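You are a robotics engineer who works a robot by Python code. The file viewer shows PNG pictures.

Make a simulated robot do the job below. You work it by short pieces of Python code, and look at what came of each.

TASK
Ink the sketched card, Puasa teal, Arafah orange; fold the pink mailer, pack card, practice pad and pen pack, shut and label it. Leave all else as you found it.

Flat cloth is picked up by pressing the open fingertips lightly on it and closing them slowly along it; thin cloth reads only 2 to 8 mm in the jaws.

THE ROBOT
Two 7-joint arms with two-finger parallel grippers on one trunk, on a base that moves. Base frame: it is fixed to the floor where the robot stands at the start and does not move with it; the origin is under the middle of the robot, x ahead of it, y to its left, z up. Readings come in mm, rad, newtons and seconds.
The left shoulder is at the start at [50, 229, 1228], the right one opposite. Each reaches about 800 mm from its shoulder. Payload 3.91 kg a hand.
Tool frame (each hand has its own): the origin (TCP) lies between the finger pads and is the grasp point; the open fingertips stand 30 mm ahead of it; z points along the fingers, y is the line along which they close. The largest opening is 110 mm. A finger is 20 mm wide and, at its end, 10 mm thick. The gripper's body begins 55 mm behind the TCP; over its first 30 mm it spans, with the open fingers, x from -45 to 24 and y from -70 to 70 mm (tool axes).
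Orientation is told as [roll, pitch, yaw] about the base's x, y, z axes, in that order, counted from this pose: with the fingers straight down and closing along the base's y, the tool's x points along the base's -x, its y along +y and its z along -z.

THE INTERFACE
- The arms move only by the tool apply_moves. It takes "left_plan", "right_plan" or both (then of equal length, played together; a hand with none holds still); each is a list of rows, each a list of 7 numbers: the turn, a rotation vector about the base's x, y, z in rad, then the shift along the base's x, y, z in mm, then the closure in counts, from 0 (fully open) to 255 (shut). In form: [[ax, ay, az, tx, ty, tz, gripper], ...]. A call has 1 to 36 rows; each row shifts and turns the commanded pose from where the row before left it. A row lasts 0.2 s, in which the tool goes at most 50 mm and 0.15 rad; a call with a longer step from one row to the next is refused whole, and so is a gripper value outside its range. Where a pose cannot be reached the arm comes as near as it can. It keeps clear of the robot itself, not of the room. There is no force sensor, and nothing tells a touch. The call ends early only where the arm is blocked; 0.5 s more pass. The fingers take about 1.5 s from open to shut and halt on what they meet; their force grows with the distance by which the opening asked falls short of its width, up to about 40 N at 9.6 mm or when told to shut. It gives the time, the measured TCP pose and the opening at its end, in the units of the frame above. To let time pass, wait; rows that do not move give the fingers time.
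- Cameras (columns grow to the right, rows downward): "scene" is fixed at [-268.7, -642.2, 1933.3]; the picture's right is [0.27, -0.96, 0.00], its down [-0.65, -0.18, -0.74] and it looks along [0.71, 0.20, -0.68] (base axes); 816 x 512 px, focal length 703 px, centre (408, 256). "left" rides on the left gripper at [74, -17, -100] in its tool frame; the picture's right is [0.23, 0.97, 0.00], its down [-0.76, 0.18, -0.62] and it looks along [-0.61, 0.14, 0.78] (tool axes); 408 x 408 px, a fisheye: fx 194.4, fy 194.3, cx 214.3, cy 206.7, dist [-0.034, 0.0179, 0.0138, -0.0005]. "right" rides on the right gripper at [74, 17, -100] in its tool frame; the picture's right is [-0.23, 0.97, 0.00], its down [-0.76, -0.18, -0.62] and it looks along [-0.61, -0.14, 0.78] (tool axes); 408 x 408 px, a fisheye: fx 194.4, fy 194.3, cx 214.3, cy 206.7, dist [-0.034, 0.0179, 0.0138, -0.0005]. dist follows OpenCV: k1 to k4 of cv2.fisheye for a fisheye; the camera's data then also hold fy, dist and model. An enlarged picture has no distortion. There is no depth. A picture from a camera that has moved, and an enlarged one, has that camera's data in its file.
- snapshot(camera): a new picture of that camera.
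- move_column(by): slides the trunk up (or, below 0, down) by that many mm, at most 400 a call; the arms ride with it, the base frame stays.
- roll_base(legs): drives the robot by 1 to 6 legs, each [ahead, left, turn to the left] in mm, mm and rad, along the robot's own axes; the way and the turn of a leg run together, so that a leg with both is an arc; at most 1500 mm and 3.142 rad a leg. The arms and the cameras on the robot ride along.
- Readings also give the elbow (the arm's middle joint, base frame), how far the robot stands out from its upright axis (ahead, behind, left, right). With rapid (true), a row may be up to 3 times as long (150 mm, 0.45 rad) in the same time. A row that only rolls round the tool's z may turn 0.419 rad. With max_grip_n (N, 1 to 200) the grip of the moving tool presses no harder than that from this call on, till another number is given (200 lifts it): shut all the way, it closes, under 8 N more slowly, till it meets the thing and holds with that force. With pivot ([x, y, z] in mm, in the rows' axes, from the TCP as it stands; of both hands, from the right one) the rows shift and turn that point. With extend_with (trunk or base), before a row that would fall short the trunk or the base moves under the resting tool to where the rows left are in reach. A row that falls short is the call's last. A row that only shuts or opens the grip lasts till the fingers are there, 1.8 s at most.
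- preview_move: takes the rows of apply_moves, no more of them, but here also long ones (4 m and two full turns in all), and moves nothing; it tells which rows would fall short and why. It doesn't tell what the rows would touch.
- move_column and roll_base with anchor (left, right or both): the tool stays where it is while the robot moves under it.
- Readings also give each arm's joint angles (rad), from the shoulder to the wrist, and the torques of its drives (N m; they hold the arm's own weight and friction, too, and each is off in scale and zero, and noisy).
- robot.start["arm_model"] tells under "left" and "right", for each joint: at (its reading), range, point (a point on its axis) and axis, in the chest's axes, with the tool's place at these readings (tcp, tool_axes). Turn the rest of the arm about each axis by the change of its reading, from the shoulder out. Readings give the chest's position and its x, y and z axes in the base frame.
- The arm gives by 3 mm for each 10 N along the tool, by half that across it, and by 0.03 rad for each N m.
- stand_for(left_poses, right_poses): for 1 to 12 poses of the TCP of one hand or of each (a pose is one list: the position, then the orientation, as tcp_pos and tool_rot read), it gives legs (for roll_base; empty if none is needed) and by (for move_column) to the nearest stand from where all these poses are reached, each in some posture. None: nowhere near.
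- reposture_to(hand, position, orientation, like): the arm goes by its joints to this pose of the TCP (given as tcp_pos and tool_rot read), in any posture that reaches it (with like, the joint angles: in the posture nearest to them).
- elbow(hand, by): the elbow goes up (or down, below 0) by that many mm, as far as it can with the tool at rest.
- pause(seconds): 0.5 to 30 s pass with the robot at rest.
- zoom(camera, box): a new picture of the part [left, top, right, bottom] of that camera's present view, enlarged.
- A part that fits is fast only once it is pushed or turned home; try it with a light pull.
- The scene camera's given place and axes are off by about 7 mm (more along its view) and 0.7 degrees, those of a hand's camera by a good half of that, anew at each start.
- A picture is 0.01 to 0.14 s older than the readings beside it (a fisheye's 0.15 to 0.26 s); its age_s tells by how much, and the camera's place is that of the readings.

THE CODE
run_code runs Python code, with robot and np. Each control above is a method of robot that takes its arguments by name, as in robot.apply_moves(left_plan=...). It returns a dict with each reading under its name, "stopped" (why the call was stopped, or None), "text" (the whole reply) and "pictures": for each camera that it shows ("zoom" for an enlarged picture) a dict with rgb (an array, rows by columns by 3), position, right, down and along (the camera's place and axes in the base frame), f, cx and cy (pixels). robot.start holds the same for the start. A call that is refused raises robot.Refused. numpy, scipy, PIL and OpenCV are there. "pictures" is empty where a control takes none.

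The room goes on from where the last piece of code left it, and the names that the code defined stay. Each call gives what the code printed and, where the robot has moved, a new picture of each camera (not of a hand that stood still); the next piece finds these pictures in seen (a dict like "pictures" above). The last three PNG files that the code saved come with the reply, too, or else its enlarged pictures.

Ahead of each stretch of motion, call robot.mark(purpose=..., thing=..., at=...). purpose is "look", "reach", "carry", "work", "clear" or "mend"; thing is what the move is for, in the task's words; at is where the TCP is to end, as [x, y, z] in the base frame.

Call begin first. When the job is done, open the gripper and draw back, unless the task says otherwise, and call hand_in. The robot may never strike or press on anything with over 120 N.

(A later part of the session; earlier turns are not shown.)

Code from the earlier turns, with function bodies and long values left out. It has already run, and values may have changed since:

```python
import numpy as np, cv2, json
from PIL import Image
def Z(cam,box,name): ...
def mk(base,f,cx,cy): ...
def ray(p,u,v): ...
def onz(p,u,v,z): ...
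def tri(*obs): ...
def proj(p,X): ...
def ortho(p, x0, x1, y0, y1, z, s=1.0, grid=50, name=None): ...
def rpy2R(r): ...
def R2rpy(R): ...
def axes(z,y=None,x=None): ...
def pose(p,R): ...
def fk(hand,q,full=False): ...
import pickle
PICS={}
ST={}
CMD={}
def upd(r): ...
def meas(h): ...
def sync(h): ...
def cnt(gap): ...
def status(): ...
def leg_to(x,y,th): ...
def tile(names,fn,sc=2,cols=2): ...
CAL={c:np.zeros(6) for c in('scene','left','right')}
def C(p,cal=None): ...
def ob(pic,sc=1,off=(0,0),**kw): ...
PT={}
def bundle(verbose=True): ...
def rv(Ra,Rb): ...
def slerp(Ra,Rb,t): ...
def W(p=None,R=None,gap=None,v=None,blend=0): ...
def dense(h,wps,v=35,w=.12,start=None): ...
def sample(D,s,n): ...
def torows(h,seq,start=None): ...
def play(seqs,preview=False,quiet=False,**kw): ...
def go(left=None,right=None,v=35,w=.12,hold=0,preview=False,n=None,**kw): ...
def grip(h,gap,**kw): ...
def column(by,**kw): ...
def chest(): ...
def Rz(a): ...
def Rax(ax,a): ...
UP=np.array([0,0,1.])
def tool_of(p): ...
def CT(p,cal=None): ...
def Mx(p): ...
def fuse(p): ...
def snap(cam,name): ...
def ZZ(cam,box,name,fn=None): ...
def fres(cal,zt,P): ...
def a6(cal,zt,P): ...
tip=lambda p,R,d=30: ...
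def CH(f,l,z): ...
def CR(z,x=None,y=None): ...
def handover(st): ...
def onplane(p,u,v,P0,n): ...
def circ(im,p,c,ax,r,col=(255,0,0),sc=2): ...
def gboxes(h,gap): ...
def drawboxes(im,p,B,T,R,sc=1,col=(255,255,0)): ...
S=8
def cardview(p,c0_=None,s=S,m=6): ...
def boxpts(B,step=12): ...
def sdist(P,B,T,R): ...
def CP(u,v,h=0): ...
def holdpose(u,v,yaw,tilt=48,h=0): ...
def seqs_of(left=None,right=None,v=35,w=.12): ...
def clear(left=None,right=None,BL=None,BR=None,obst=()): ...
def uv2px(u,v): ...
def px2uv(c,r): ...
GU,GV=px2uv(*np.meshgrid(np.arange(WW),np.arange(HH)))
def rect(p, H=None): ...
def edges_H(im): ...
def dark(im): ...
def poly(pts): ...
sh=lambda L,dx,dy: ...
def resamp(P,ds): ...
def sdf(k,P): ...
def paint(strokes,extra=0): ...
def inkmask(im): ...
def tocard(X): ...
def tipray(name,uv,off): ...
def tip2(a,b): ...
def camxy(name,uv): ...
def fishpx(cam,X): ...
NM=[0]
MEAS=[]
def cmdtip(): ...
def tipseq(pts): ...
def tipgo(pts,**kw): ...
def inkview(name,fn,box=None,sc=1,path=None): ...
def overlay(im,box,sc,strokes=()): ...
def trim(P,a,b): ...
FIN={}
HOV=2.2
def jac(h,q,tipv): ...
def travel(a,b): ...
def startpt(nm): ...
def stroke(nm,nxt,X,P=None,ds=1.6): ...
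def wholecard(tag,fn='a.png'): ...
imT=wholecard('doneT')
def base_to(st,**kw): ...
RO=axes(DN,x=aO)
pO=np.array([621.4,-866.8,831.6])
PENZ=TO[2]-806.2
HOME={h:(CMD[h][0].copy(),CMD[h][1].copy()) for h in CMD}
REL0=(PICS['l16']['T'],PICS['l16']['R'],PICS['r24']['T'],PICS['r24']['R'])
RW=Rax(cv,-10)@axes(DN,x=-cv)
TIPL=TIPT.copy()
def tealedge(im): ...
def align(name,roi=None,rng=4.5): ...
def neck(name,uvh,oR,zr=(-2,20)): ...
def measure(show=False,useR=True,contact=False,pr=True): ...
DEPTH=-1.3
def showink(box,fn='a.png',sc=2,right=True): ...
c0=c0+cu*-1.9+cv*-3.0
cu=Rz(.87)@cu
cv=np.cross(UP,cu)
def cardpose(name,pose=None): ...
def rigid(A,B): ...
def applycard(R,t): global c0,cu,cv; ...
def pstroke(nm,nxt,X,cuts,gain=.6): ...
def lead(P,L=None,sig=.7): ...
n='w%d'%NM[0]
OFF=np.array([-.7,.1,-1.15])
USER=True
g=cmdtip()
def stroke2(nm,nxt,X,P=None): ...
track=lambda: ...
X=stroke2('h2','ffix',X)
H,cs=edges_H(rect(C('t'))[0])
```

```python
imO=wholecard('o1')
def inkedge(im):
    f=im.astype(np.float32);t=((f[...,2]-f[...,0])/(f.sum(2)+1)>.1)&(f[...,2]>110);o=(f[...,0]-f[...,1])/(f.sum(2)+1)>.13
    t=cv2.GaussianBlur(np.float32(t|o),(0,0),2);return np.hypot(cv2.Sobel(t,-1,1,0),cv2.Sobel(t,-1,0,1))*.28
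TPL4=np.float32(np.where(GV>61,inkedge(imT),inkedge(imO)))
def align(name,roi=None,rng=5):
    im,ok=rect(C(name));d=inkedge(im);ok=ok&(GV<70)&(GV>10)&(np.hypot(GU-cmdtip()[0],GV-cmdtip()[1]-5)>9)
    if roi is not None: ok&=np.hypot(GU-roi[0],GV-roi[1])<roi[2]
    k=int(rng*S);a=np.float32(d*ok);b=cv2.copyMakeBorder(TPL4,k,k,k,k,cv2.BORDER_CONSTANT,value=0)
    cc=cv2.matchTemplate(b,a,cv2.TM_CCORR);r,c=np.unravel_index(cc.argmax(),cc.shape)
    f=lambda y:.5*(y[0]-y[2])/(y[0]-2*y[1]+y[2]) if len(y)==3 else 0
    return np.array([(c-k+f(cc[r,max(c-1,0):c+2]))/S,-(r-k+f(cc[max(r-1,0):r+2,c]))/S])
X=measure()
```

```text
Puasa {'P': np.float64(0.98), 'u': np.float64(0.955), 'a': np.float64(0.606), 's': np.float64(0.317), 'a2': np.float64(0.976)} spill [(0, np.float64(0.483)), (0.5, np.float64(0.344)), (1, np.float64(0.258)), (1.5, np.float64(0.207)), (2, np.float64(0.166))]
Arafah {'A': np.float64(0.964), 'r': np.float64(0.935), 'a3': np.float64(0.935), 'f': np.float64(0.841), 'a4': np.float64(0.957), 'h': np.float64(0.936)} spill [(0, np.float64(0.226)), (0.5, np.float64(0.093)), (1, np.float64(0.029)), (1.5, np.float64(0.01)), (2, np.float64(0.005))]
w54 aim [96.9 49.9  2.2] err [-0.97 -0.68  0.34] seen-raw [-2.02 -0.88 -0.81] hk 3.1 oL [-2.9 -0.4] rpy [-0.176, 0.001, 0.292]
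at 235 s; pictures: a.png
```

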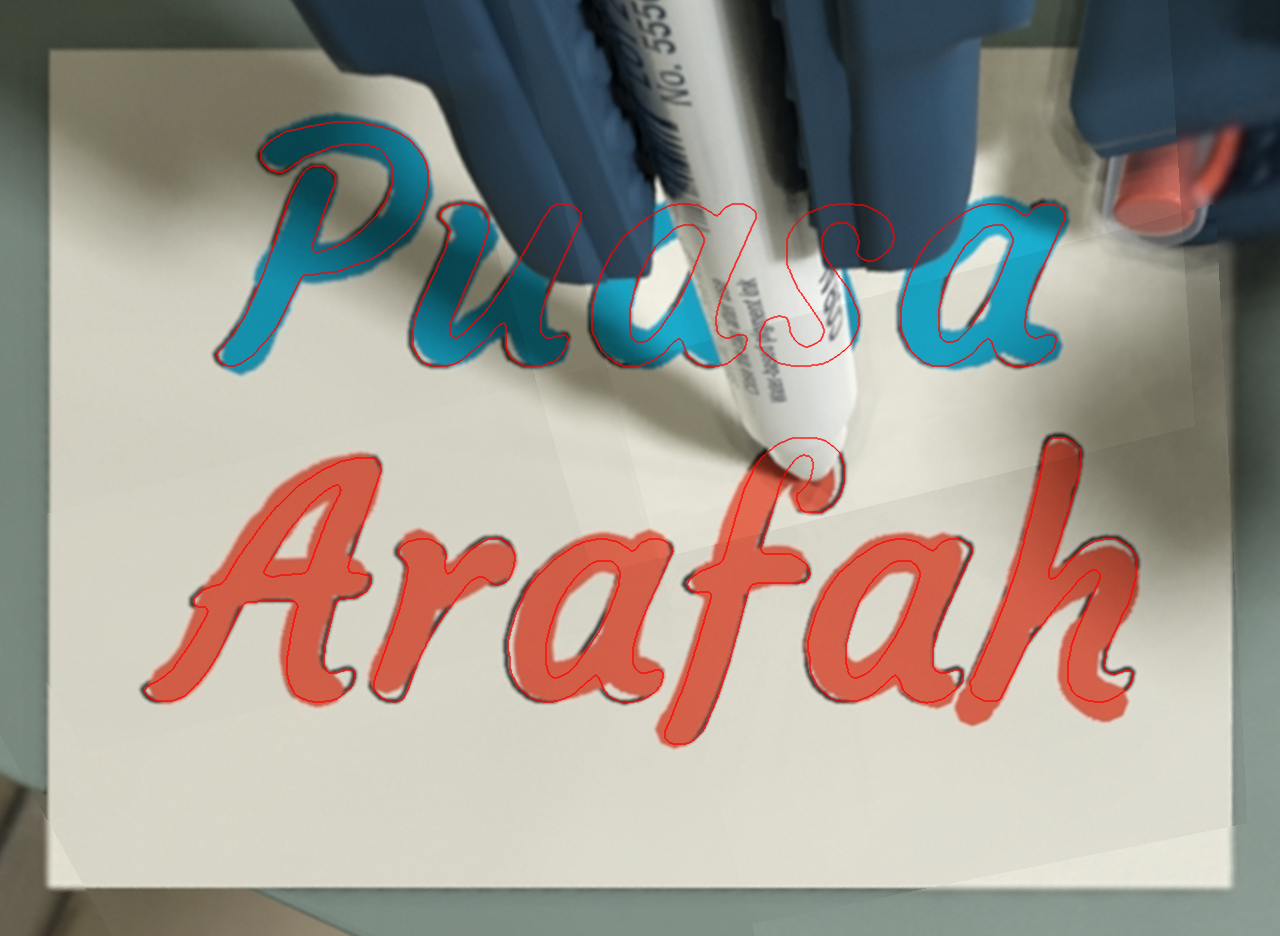

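```python
OFF[:2]=[-1.6,-.6]
FIN['ffix']=np.c_[np.array([[96.6,50.2],[97.1,51.4],[97.0,52.6],[96.4,53.5],[95.3,54.1],[94.0,54.2],[92.8,53.8]]),np.full(7,2.5)]
g=cmdtip()
X=pstroke('ffix',None,X,(4,),gain=.5)
robot.mark(purpose='clear',thing='sketched card',at=[float(x) for x in CMD['left'][0]+UP*55+cv*35-cu*25])
go(left=W(CMD['left'][0]+UP*55+cv*35-cu*25,v=20))
imO=wholecard('o2')
```

```text
ffix 4 dir [-0.9   0.44] err [-0.21 -0.07]
w56 aim [90.9 53.8  6. ] err [-1.42 -0.65 -2.81] seen-raw [-3.13 -1.29 -3.96] hk 8.0 oL [-2.5 -2.4] rpy [-0.176, 0.001, 0.291]
t=239.0 stop=None base=[220.6, -260.4, 0.446] chest_z=1104
 l p=[638.   -7.4 967.6] rpy=[-0.176, 0.001, 0.289] gap=11.4  err=[-1.  -0.5  0.7] rerr=[-0.002  0.001 -0.004] q=[ 1.99  0.38 -2.    1.54  2.1  -1.2   0.84] elbow=[ 372.  175. 1218.]
 r p=[ 669.8 -110.3  831.8] rpy=[0.867, -0.001, 0.149] gap=11.6  err=[-1.1  0.3  4.2] rerr=[ 0.012  0.001 -0.004] q=[ 1.37  0.79 -1.8   1.82  1.7  -0.42  1.1 ] elbow=[ 657. -534. 1050.]
Puasa {'P': np.float64(0.968), 'u': np.float64(0.943), 'a': np.float64(0.984), 's': np.float64(0.972), 'a2': np.float64(0.978)} spill [(0, np.float64(0.255)), (0.5, np.float64(0.095)), (1, np.float64(0.023)), (1.5, np.float64(0.002)), (2, np.float64(0.0))]
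Arafah {'A': np.float64(0.973), 'r': np.float64(0.945), 'a3': np.float64(0.917), 'f': np.float64(0.989), 'a4': np.float64(0.963), 'h': np.float64(0.93)} spill [(0, np.float64(0.231)), (0.5, np.float64(0.09)), (1, np.float64(0.028)), (1.5, np.float64(0.01)), (2, np.float64(0.005))]
at 239 s; pictures: scene, left, a.png
```

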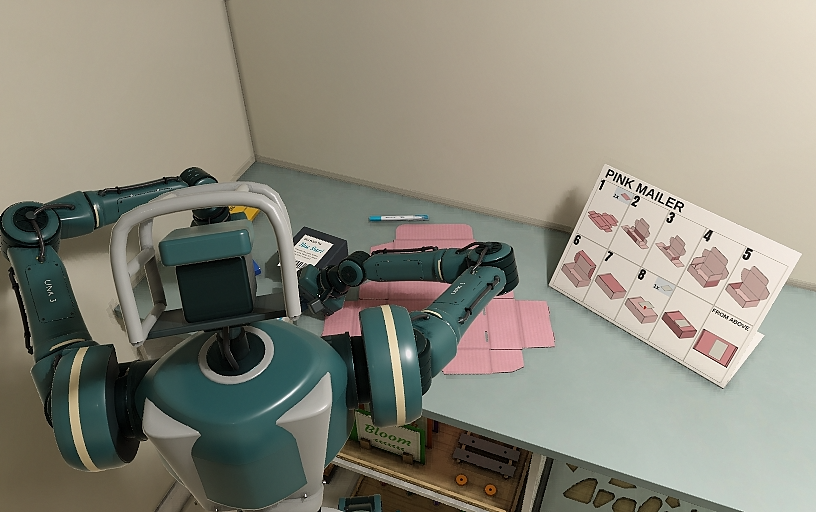

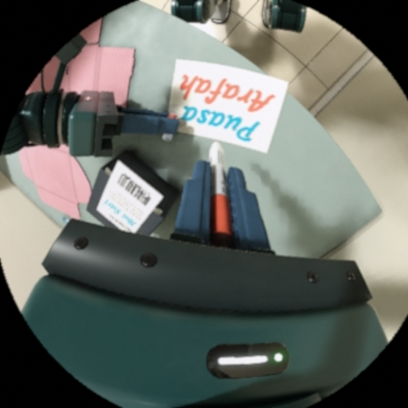

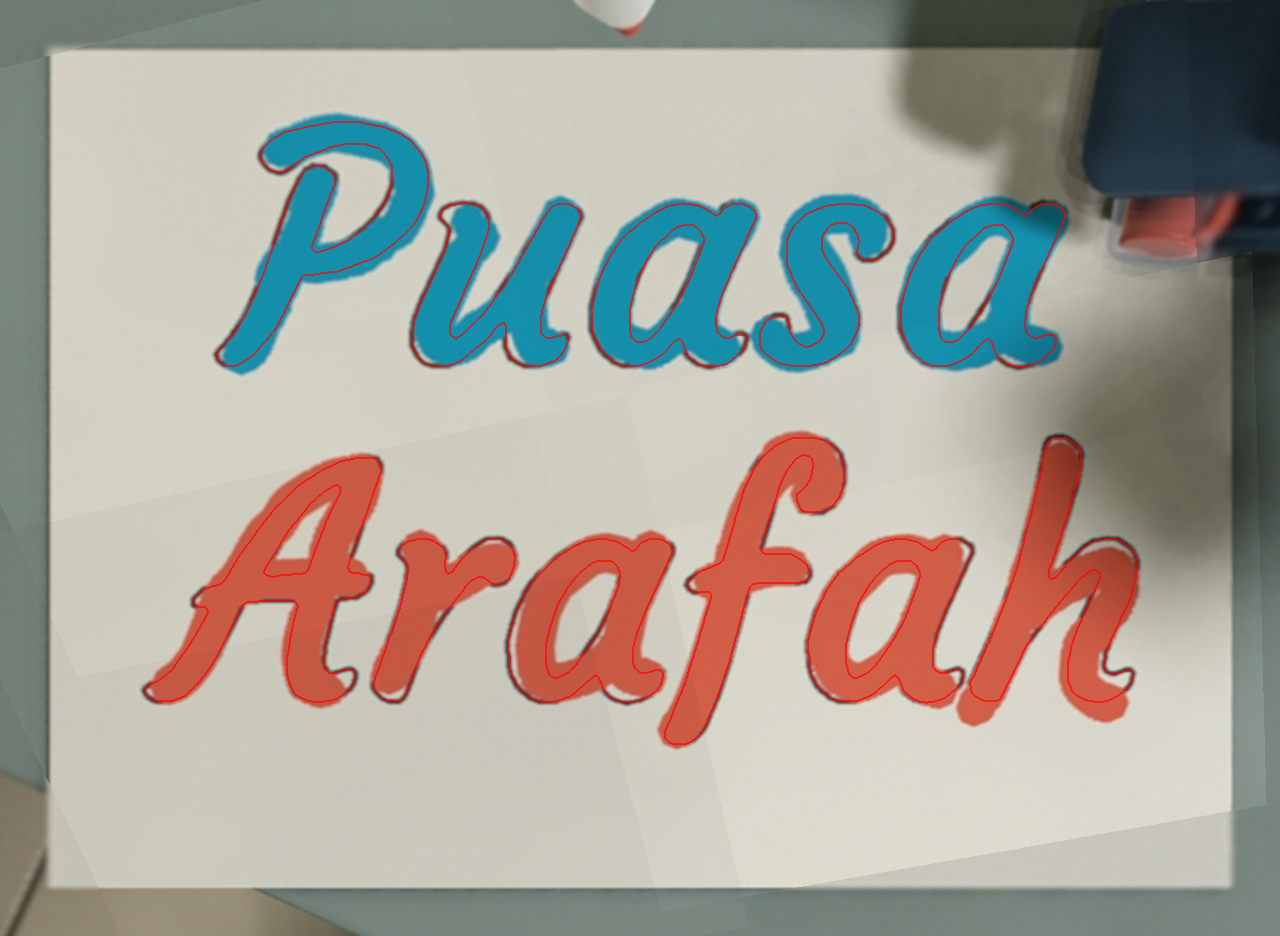

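```python
TPL4=np.float32(inkedge(imO))
robot.mark(purpose='work',thing='ink Arafah on the card with the orange pen',at=[float(x) for x in CP(62,36,0)-RW@TIPL])
FIN['afix']=FIN['c1'][5:18].copy();FIN['afix'][:,0]-=.1;print(np.round(FIN['afix'][:,:2],1).tolist())
FIN['hfix']=np.vstack([FIN['h2'][4:19],[[132.4,25.9,2.5],[133.4,26.3,2.5]]]);print(np.round(FIN['h2'][:,:2],1).tolist())
s0=startpt('afix');g=cmdtip()
tipgo([g+(np.r_[s0,8]-g)*t for t in(.1,.35,.65,.9,1)]+[np.r_[s0,4.5],np.r_[s0,HOV+.5]])
X=measure(show=True)
```

```text
[[66.2, 41.3], [65.1, 40.5], [64.0, 39.5], [63.0, 38.3], [62.1, 37.1], [61.3, 35.7], [60.7, 34.3], [60.2, 32.8], [59.9, 31.3], [59.7, 29.8], [59.8, 28.4], [60.1, 27.1], [60.8, 26.0]]
[[123.1, 35.3], [124.1, 36.6], [125.5, 37.4], [126.8, 38.5], [127.9, 39.6], [129.1, 40.5], [130.5, 41.3], [132.1, 41.5], [133.2, 41.1], [133.7, 40.2], [133.7, 38.8], [133.3, 37.3], [132.6, 35.8], [132.0, 34.3], [131.3, 32.9], [130.6, 31.5], [130.1, 30.0], [129.8, 28.6], [129.7, 27.2], [130.1, 26.2], [130.9, 25.5], [131.9, 25.3], [132.9, 25.6]]
w57 aim [66.2 41.3  2.7] err [0.3  0.24 1.23] seen-raw [-1.41 -0.39  0.08] hk 4.2 oL [-2.   0.4] rpy [-0.176, -0.001, 0.289]
at 241 s; pictures: scene, left, a.png
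```

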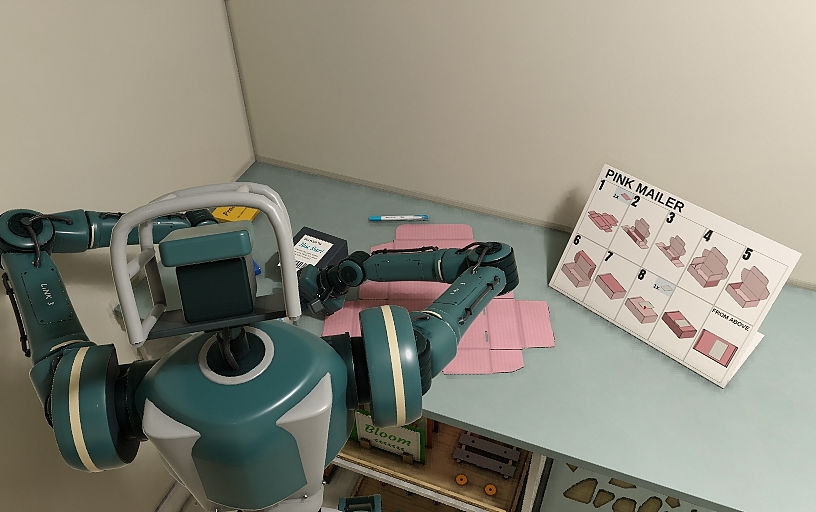

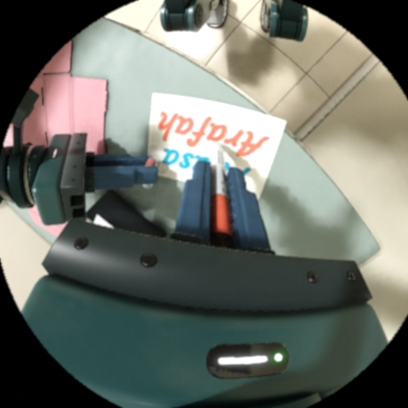

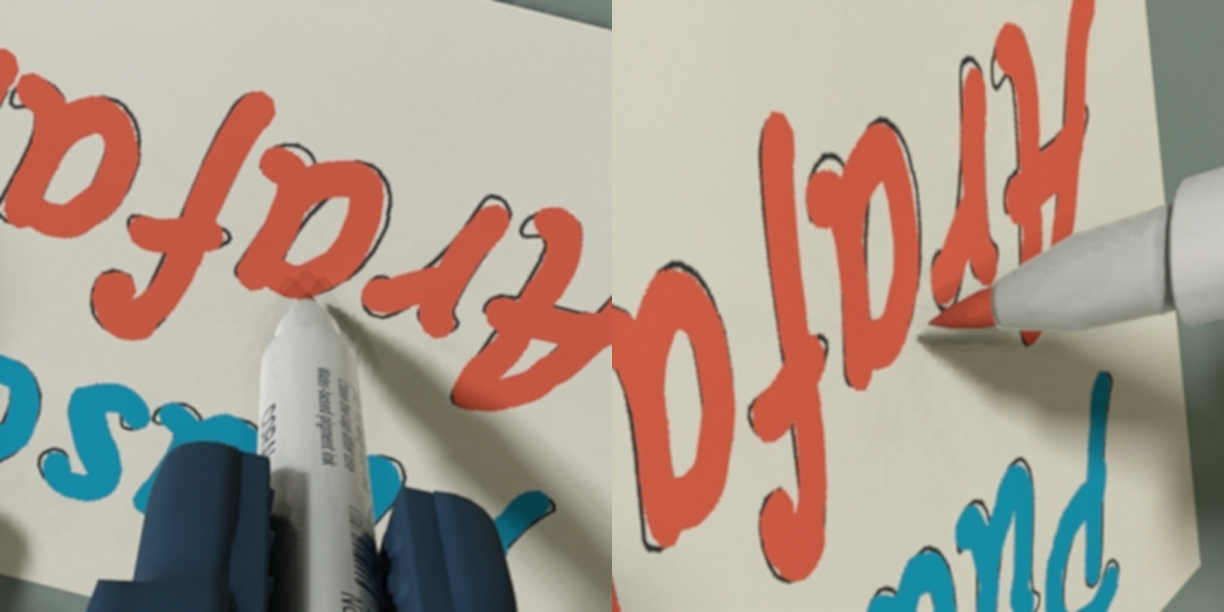

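```python
OFF=np.array([-1.3,-.3,-.5]);X[2]=cmdtip()[2]+.5
FIN['afix']=FIN['afix'][:-1];FIN['hfix']=np.c_[np.vstack([FIN['h2'][5:19,:2],[[130.3,26.4],[131.4,25.9],[132.7,26.0]]]),np.full(17,2.5)]
X=pstroke('afix','hfix',X,(3,7),gain=.6)
print(X)
if abs(X[2]-HOV)<1.5:
    OFF[:2]=(X-MEAS[-1][5])[:2]+[-.1,.3];OFF[2]=(X-MEAS[-1][5])[2]-.5
    X=pstroke('hfix',None,X,(3,6,10,13),gain=.5)
    robot.mark(purpose='clear',thing='sketched card',at=[float(x) for x in CMD['left'][0]+UP*65+cv*55-cu*75])
    go(left=[W(CMD['left'][0]+UP*20-cu*30+cv*3,blend=20),W(CMD['left'][0]+UP*65+cv*55-cu*75)],v=25)
    imO=wholecard('o3')
```

```text
afix 3 dir [-0.7  -0.71] err [0.81 0.58]
afix 7 dir [-0.36 -0.93] err [-1.13 -0.35]
w60 aim [129.1  40.5   2.2] err [ 0.71 -1.15 -0.84] seen-raw [-0.79 -1.31 -1.34] hk 3.1 oL [-2.6 -1.4] rpy [-0.176, 0.003, 0.29]
[129.8029  39.3295   1.3629]
hfix 3 dir [ 0.99 -0.12] err [-0.35  0.17]
hfix 6 dir [-0.19 -0.98] err [-0.55 -1.31]
hfix 10 dir [-0.4  -0.92] err [-0.41  0.44]
hfix 13 dir [ 0.05 -1.  ] err [-0.94 -0.23]
w65 aim [134.5  25.6   6. ] err [ 0.26  0.87 -0.59] seen-raw [-1.75 -0.6  -2.43] hk 8.4 oL [-1.5 -0.9] rpy [-0.175, 0.001, 0.289]
t=255.0 stop=None base=[220.6, -260.4, 0.446] chest_z=1105
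 l p=[627.6  -5.1 978.1] rpy=[-0.175, 0.0, 0.291] gap=11.4  err=[-2.5 -1.7  0.5] rerr=[-0.    -0.    -0.002] q=[ 2.02  0.4  -2.    1.58  2.12 -1.21  0.85] elbow=[ 365.  179. 1222.]
 r p=[ 669.8 -110.3  831.8] rpy=[0.867, -0.003, 0.149] gap=11.6  err=[-1.1  0.3  4.2] rerr=[ 0.012 -0.001 -0.004] q=[ 1.37  0.79 -1.8   1.82  1.7  -0.42  1.1 ] elbow=[ 659. -534. 1055.]
Puasa {'P': np.float64(0.975), 'u': np.float64(0.948), 'a': np.float64(0.984), 's': np.float64(0.971), 'a2': np.float64(0.977)} spill [(0, np.float64(0.255)), (0.5, np.float64(0.091)), (1, np.float64(0.02)), (1.5, np.float64(0.002)), (2, np.float64(0.0))]
Arafah {'A': np.float64(0.971), 'r': np.float64(0.945), 'a3': np.float64(0.965), 'f': np.float64(0.988), 'a4': np.float64(0.963), 'h': np.float64(0.989)} spill [(0, np.float64(0.258)), (0.5, np.float64(0.106)), (1, np.float64(0.033)), (1.5, np.float64(0.011)), (2, np.float64(0.005))]
at 255 s; pictures: scene, left, a.png
```

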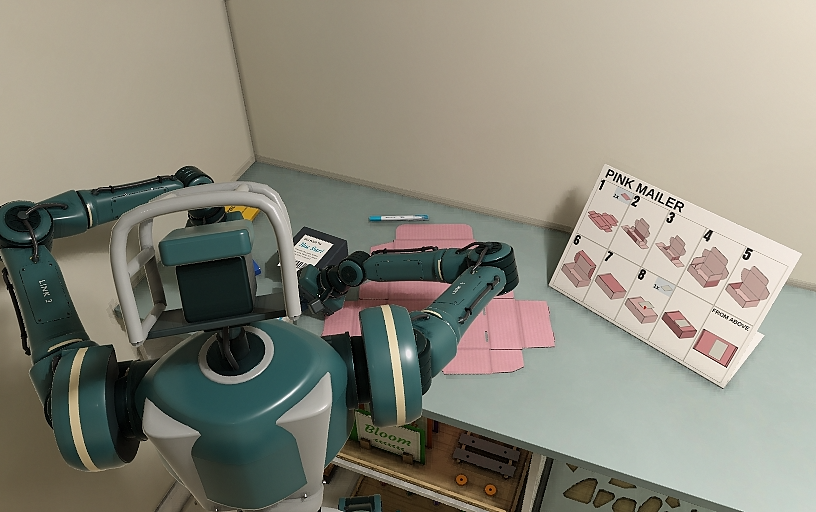

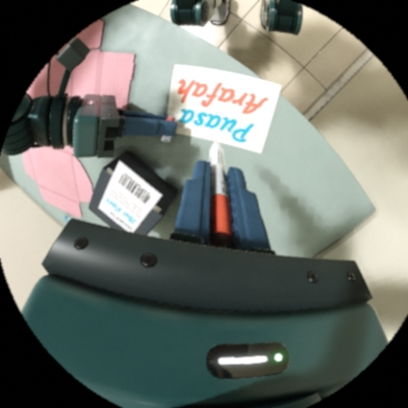

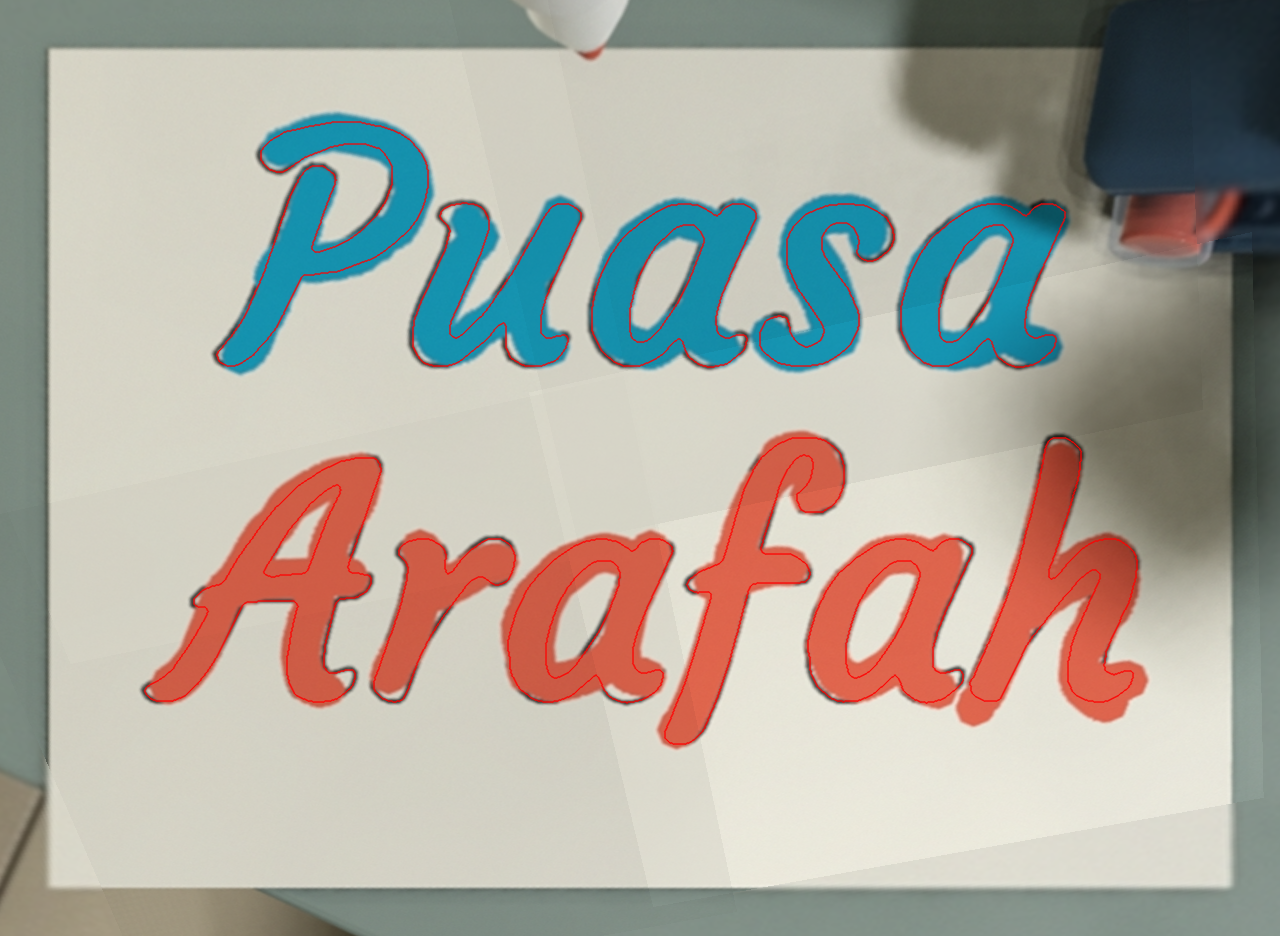

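```python
pickle.dump(dict(CAL=CAL,PT=PT,c0=c0,cu=cu),open('state.pkl','wb'))
for k in [k for k in PICS if k[0]=='w' and k[1].isdigit()]: del PICS[k]
pR,RR=HOME['right'];pL,RL=HOME['left'];axP=REL0[3][:,0]
wr=[W(CMD['right'][0]+np.array([-10,-10,45]),slerp(CMD['right'][1],RR,.08),blend=20,v=20),W(pR+axP*25+np.array([-8,0,0]),slerp(CMD['right'][1],RR,.95),blend=15),W(pR,RR)]
wl=[W(pL-axP*75+np.array([5,0,-10]),slerp(CMD['left'][1],RL,.85),blend=30),W(pL-axP*42,RL)]
clear(wl,wr)
r=go(left=wl,right=wr,preview=True)
if 'every row' in r['text']:
    robot.mark(purpose='carry',thing='orange pen to its cap',at=[float(x) for x in pL-axP*42])
    go(left=wl,right=wr)
    ZZ('left',[192,112,242,162],'l11');ZZ('right',[185,150,255,220],'r14');tile(['l11'],'a.png',cols=1)
    TL,RLm=PICS['l11']['T'],PICS['l11']['R'];TR,RRm=PICS['r14']['T'],PICS['r14']['R']
    print('cap by readings',RLm.T@(TR+RRm@[-22,0,PENZ]-TL),RLm.T@RRm[:,0]);print('seated',REL0[1].T@(REL0[2]+REL0[3]@[-22,0,PENZ]-REL0[0]))
```

```text
[[ 77  71  68  66  64  63  63  63  63  62  62  61  61  58  51  32  13]
 [ 77  84  92 101 109 117 126 135 144 153 162 170 178 184 188 185 184]
 [  5  24  39  49  56  63  69  76  83  89  95 101 108 114 122 133 144]
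 [ 22  32  40  41  42  45  49  54  60  66  70  75  80  86  94 103 112]]
17 rows; every row is in reach
t=258.7 stop=None base=[220.6, -260.4, 0.446] chest_z=1108
 l p=[ 579.6  -18.3 1059.3] rpy=[-0.787, -0.005, 0.452] gap=11.4  err=[-0.4  0.4 -1.8] rerr=[-0.004  0.    -0.001] q=[ 1.99  0.84 -1.8   1.91  2.33 -0.9   0.87] elbow=[ 257.  252. 1194.]
 r p=[ 628.3 -124.2  980.3] rpy=[-0.008, -0.787, 2.031] gap=11.6  err=[-2.5  2.3  1.6] rerr=[-0.001  0.001  0.002] q=[ 1.47  0.83 -1.43  1.94  1.94 -0.97 -0.6 ] elbow=[ 659. -543. 1088.]
cap by readings [  2.3728  -1.9832 117.0681] [-0.0026  0.0046  1.    ]
seated [ 1.5959 -0.1883 78.9023]
at 259 s; pictures: scene, right, left, a.png
```

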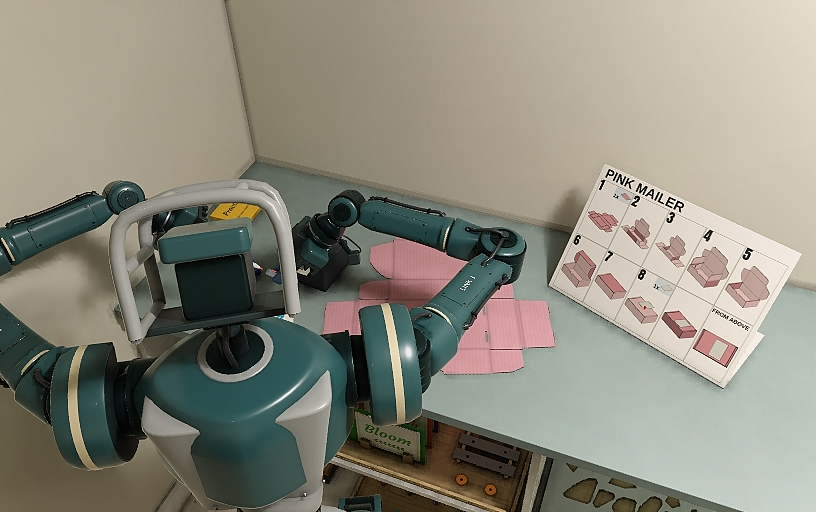

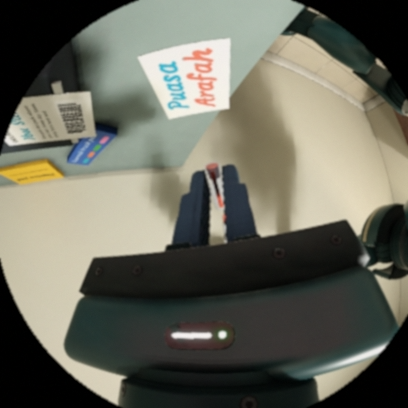

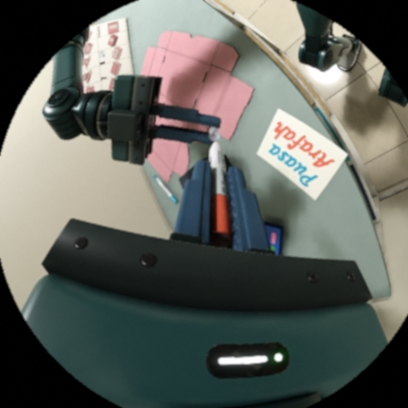

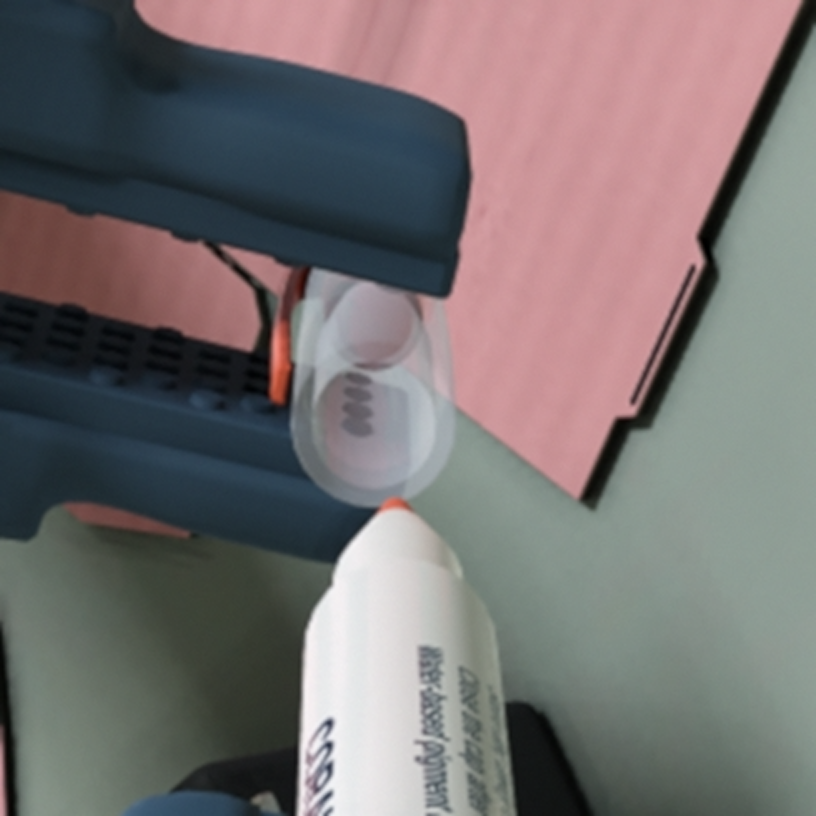

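```python
m=onplane(CT('l11'),374/2,426/2,np.array([0,0,117.]),UP);t=onplane(CT('l11'),395/2,497/2,np.array([0,0,106.5]),UP);print(m,t)
d=np.clip((m-t)[:2]*.6+np.array([.8,-1.8])*.4,-2.5,2.5);print(d)
b=CMD['left'][0]+RLm@np.r_[d,0];ax=RLm[:,2];seat=38.5
robot.mark(purpose='work',thing='cap of the orange pen',at=[float(x) for x in b+ax*seat])
go(left=[W(b+ax*6,v=5),W(b+ax*28,v=7),W(b+ax*(seat+2),v=3)],quiet=True)
ZZ('right',[200,185,240,225],'r15b');ZZ('left',[165,120,275,230],'l12');TL,RLm2=PICS['l12']['T'],PICS['l12']['R'];TR,RRm=PICS['r15b']['T'],PICS['r15b']['R']
c_=RLm2.T@(TR+RRm@[-22,0,PENZ]-TL);print('cap by readings',c_,ST['left_joint torques'])
if c_[2]<82.5:
    go(left=W(b+ax*(seat+10.5),v=3),quiet=True);print(ST['left_joint torques'],ST['right_joint torques']);ZZ('right',[200,185,240,225],'r16')
    go(left=W(b+ax*(seat-2.5),v=3.5));print(ST['left_joint torques'],ST['right_joint torques']);ZZ('right',[200,185,240,225],'r17')
    tile(['r24','r15b','r16','r17'],'a.png',sc=1,cols=4)
```

```text
[  2.6159  -1.9957 117.    ] [  1.165   -0.0971 106.5   ]
[ 1.1905 -1.8592]
cap by readings [ 1.5545  0.2036 79.6251] [13.25, -1.84, 7.0, -2.08, 0.49, 0.7, -0.06]
[11.13, -3.89, 5.95, -0.57, 0.55, 0.98, -0.02] [11.19, -2.2, 13.63, 1.53, 1.72, 3.11, 0.07]
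t=263.0 stop=None base=[220.6, -260.4, 0.446] chest_z=1103
 l p=[ 590.   -42.9 1035. ] rpy=[-0.785, -0.006, 0.451] gap=11.4  err=[-0.8  0.4 -2. ] rerr=[-0.002  0.    -0.002] q=[ 1.97  0.76 -1.85  1.92  2.3  -0.81  0.9 ] elbow=[ 281.  242. 1192.]
 r p=[ 629.9 -124.7  981.9] rpy=[-0.01, -0.792, 2.032] gap=11.6  err=[-0.9  1.8  3.2] rerr=[0.004 0.002 0.001] q=[ 1.52  0.83 -1.46  1.94  1.97 -0.96 -0.6 ] elbow=[ 658. -544. 1094.]
[13.6, 0.93, 7.6, -2.41, 0.47, 0.11, -0.13] [9.36, 0.91, 7.96, -0.32, -0.34, 0.08, 0.14]
at 263 s; pictures: scene, left, a.png
```

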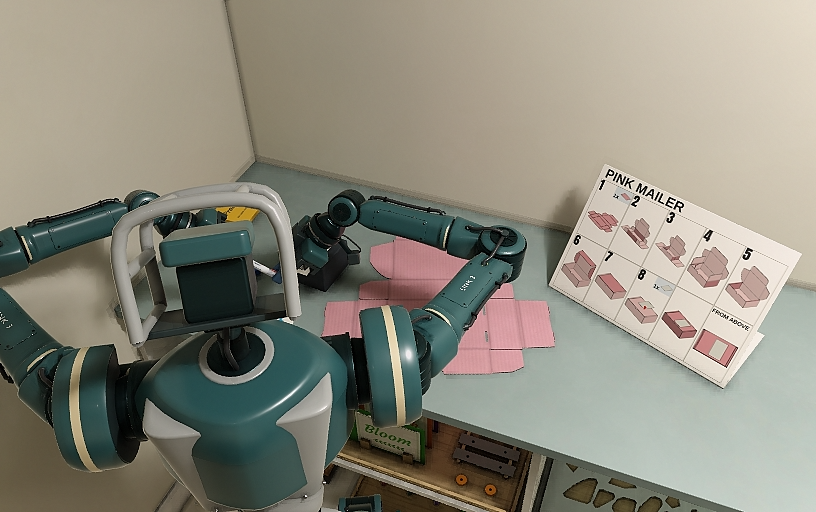

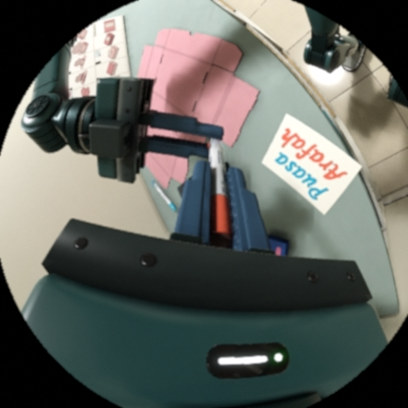

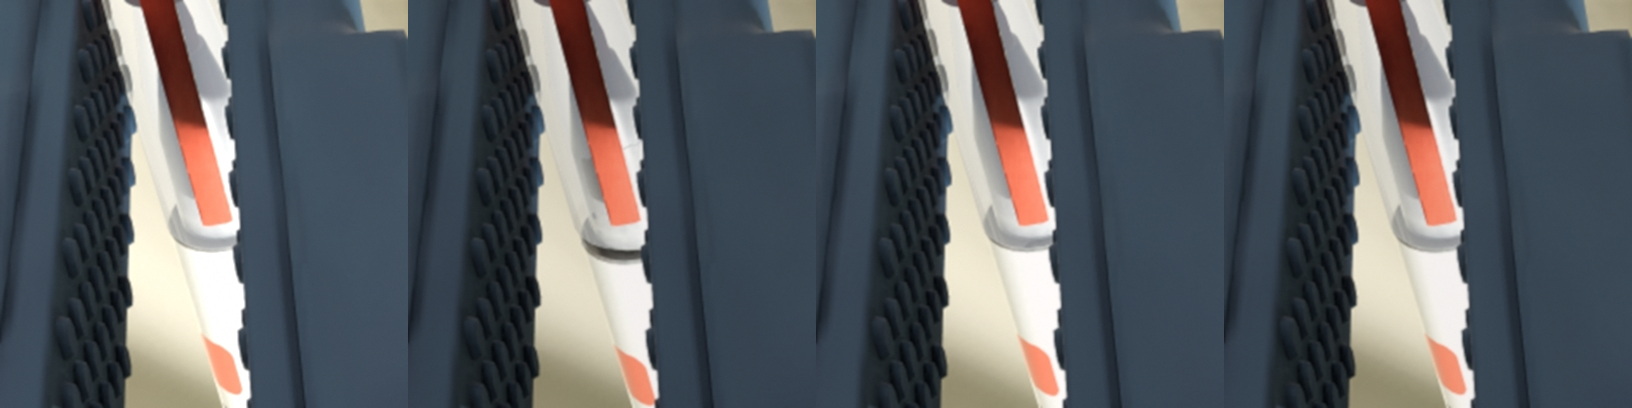

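```python
robot.mark(purpose='clear',thing='orange pen',at=[float(x) for x in b-ax*50])
p=b+ax*seat
play({'left':[(p,CMD['left'][1],255.),(p,CMD['left'][1],cnt(32)),(p,CMD['left'][1],cnt(32))]},quiet=True)
go(left=W(p-ax*88,gap=32,v=25),quiet=True)
robot.mark(purpose='carry',thing='orange pen',at=[float(x) for x in pO])
pR,RR=HOME['right']
wr=[W(pR+axP*45+UP*10,blend=25),W([635,-520,950],slerp(RO,RR,.35),blend=150),W(pO+UP*70+np.array([0,15,0]),RO,blend=40),W(pO+UP*12,v=20),W(pO+UP*.2,v=5)]
r=go(right=wr,preview=True)
if 'every row' in r['text']:
    go(right=wr,v=45)
    robot.mark(purpose='clear',thing='orange pen',at=[float(x) for x in pO+UP*60])
    grip('right',24,quiet=True)
    go(right=W(pO+UP*55,v=20))
    ZZ('right',[160,100,270,210],'t');ortho(C('t'),590,660,-895,-800,806,6,grid=10,name='a.png')
```

```text
28 rows; every row is in reach
t=270.7 stop=None base=[220.6, -260.4, 0.446] chest_z=1106
 l p=[ 564.2   11.8 1096.9] rpy=[-0.785, -0.006, 0.451] gap=31.7  err=[ 0.2  0.7 -0.4] rerr=[-0.002  0.    -0.002] q=[ 2.06  0.92 -1.78  1.88  2.4  -1.03  0.83] elbow=[ 234.  256. 1198.]
 r p=[ 619.7 -866.1  832.2] rpy=[0.001, -0.001, 1.461] gap=11.6  err=[-1.7  0.7  0.4] rerr=[ 0.001  0.001 -0.001] q=[ 1.53  2.12 -1.84  1.36  1.66 -1.28 -1.79] elbow=[ 351. -755. 1104.]
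t=272.2 stop=None base=[220.6, -260.4, 0.446] chest_z=1106
 l p=[ 563.4   12.1 1096. ] rpy=[-0.785, -0.006, 0.451] gap=31.7  err=[-0.6  1.  -1.3] rerr=[-0.002  0.    -0.002] q=[ 2.06  0.92 -1.78  1.88  2.4  -1.03  0.83] elbow=[ 234.  256. 1198.]
 r p=[ 619.9 -864.8  889.1] rpy=[-0.001, -0.001, 1.461] gap=23.6  err=[-1.5  2.   2.5] rerr=[ 0.001 -0.001 -0.001] q=[ 1.48  2.15 -1.64  1.4   1.64 -1.44 -1.78] elbow=[ 342. -756. 1116.]
at 272 s; pictures: scene, right, left, a.png
```

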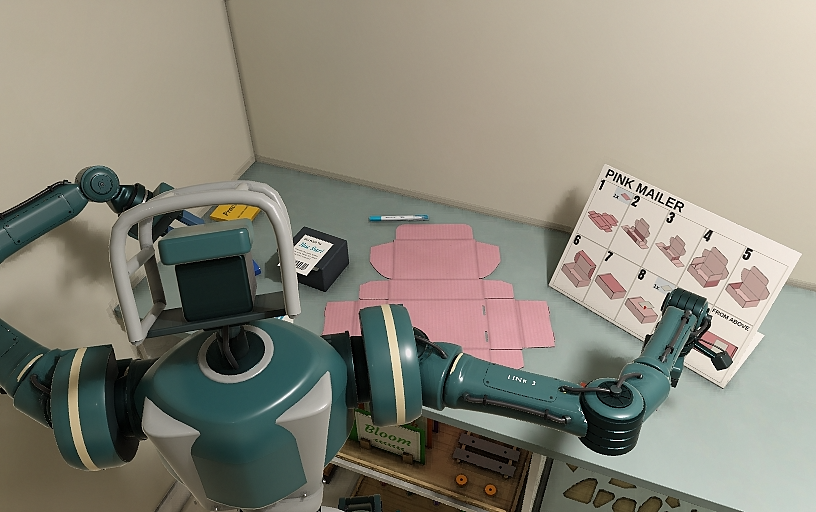

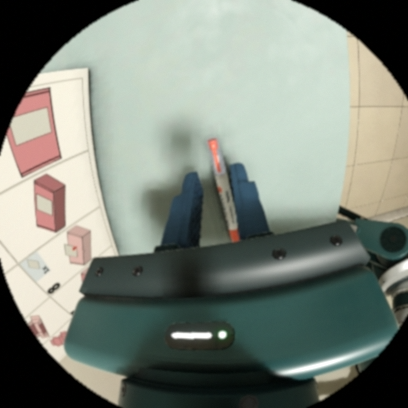

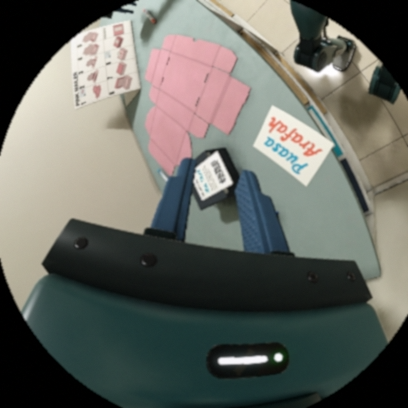

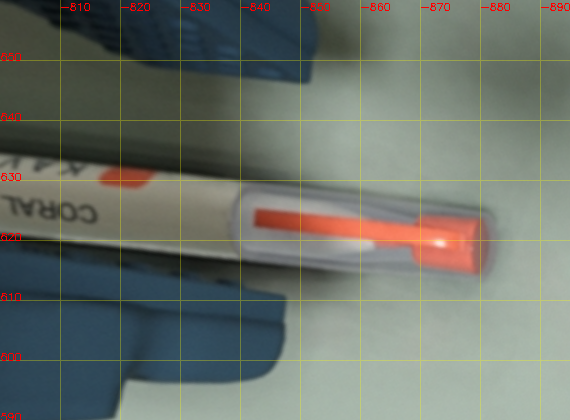

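```python
SB=C('s_blank')
pts={'wLn':(102,398),'wLf':(117,276),'wRn':(731,397),'wRf':(709,273),'lidL':(297,107),'lidR':(519,106)}
P={k:onz(SB,*v,803) for k,v in pts.items()};print(P)
mu=(P['wRn']+P['wRf']-P['wLn']-P['wLf']);mu/=np.linalg.norm(mu);mv=np.cross(UP,mu);m0=(P['wRn']+P['wRf']+P['wLn']+P['wLf'])/4;m0[2]=800;print(m0,mu,np.degrees(np.arctan2(mv[1],mv[0])))
def mview(p,z=803,box=(-270,270,-150,340),s=2.5,grid=20,fr=None):
    o,eu,ev=fr or (m0,mu,mv)
    us=box[0]+(np.arange(int((box[1]-box[0])*s))+.5)/s;vs=box[3]-(np.arange(int((box[3]-box[2])*s))+.5)/s
    U,V=np.meshgrid(us,vs);X=o+U[...,None]*eu+V[...,None]*ev;X[...,2]=z
    uv=proj(p,X.reshape(-1,3)).reshape(*U.shape,2).astype(np.float32)-.5
    im=cv2.remap(np.ascontiguousarray(p['rgb']),uv[...,0],uv[...,1],cv2.INTER_CUBIC)
    if grid:
        ov=im.copy()
        for u in np.arange(np.ceil(box[0]/grid)*grid,box[1],grid): c=int((u-box[0])*s);cv2.line(ov,(c,0),(c,len(vs)),(255,255,0),1);cv2.putText(im,'%d'%u,(c,10),0,.35,(0,0,255),1);cv2.putText(ov,'%d'%u,(c,10),0,.35,(0,0,255),1)
        for v in np.arange(np.ceil(box[2]/grid)*grid,box[3],grid): r=int((box[3]-v)*s);cv2.line(ov,(0,r),(len(us),r),(255,255,0),1);cv2.putText(im,'%d'%v,(0,r),0,.35,(0,0,255),1);cv2.putText(ov,'%d'%v,(0,r),0,.35,(0,0,255),1)
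        im=cv2.addWeighted(ov,.25,im,.75,0)
    return im
Image.fromarray(mview(SB)).save('a.png')
Image.fromarray(mview(C('m1'),box=(-265,-65,-140,90),s=5,grid=10)).save('b.png')
```

```text
{'wLn': array([ 592.0911, -199.4516,  803.    ]), 'wLf': array([ 718.6116, -164.1901,  803.    ]), 'wRn': array([ 722.4153, -672.188 ,  803.    ]), 'wRf': array([ 851.07  , -637.9625,  803.    ]), 'lidL': array([ 961.8208, -247.7664,  803.    ]), 'lidR': array([1015.9546, -443.0873,  803.    ])}
[ 721.047  -418.4481  800.    ] [ 0.2675 -0.9636  0.    ] 15.516437641492352
at 272 s; pictures: a.png, b.png
```

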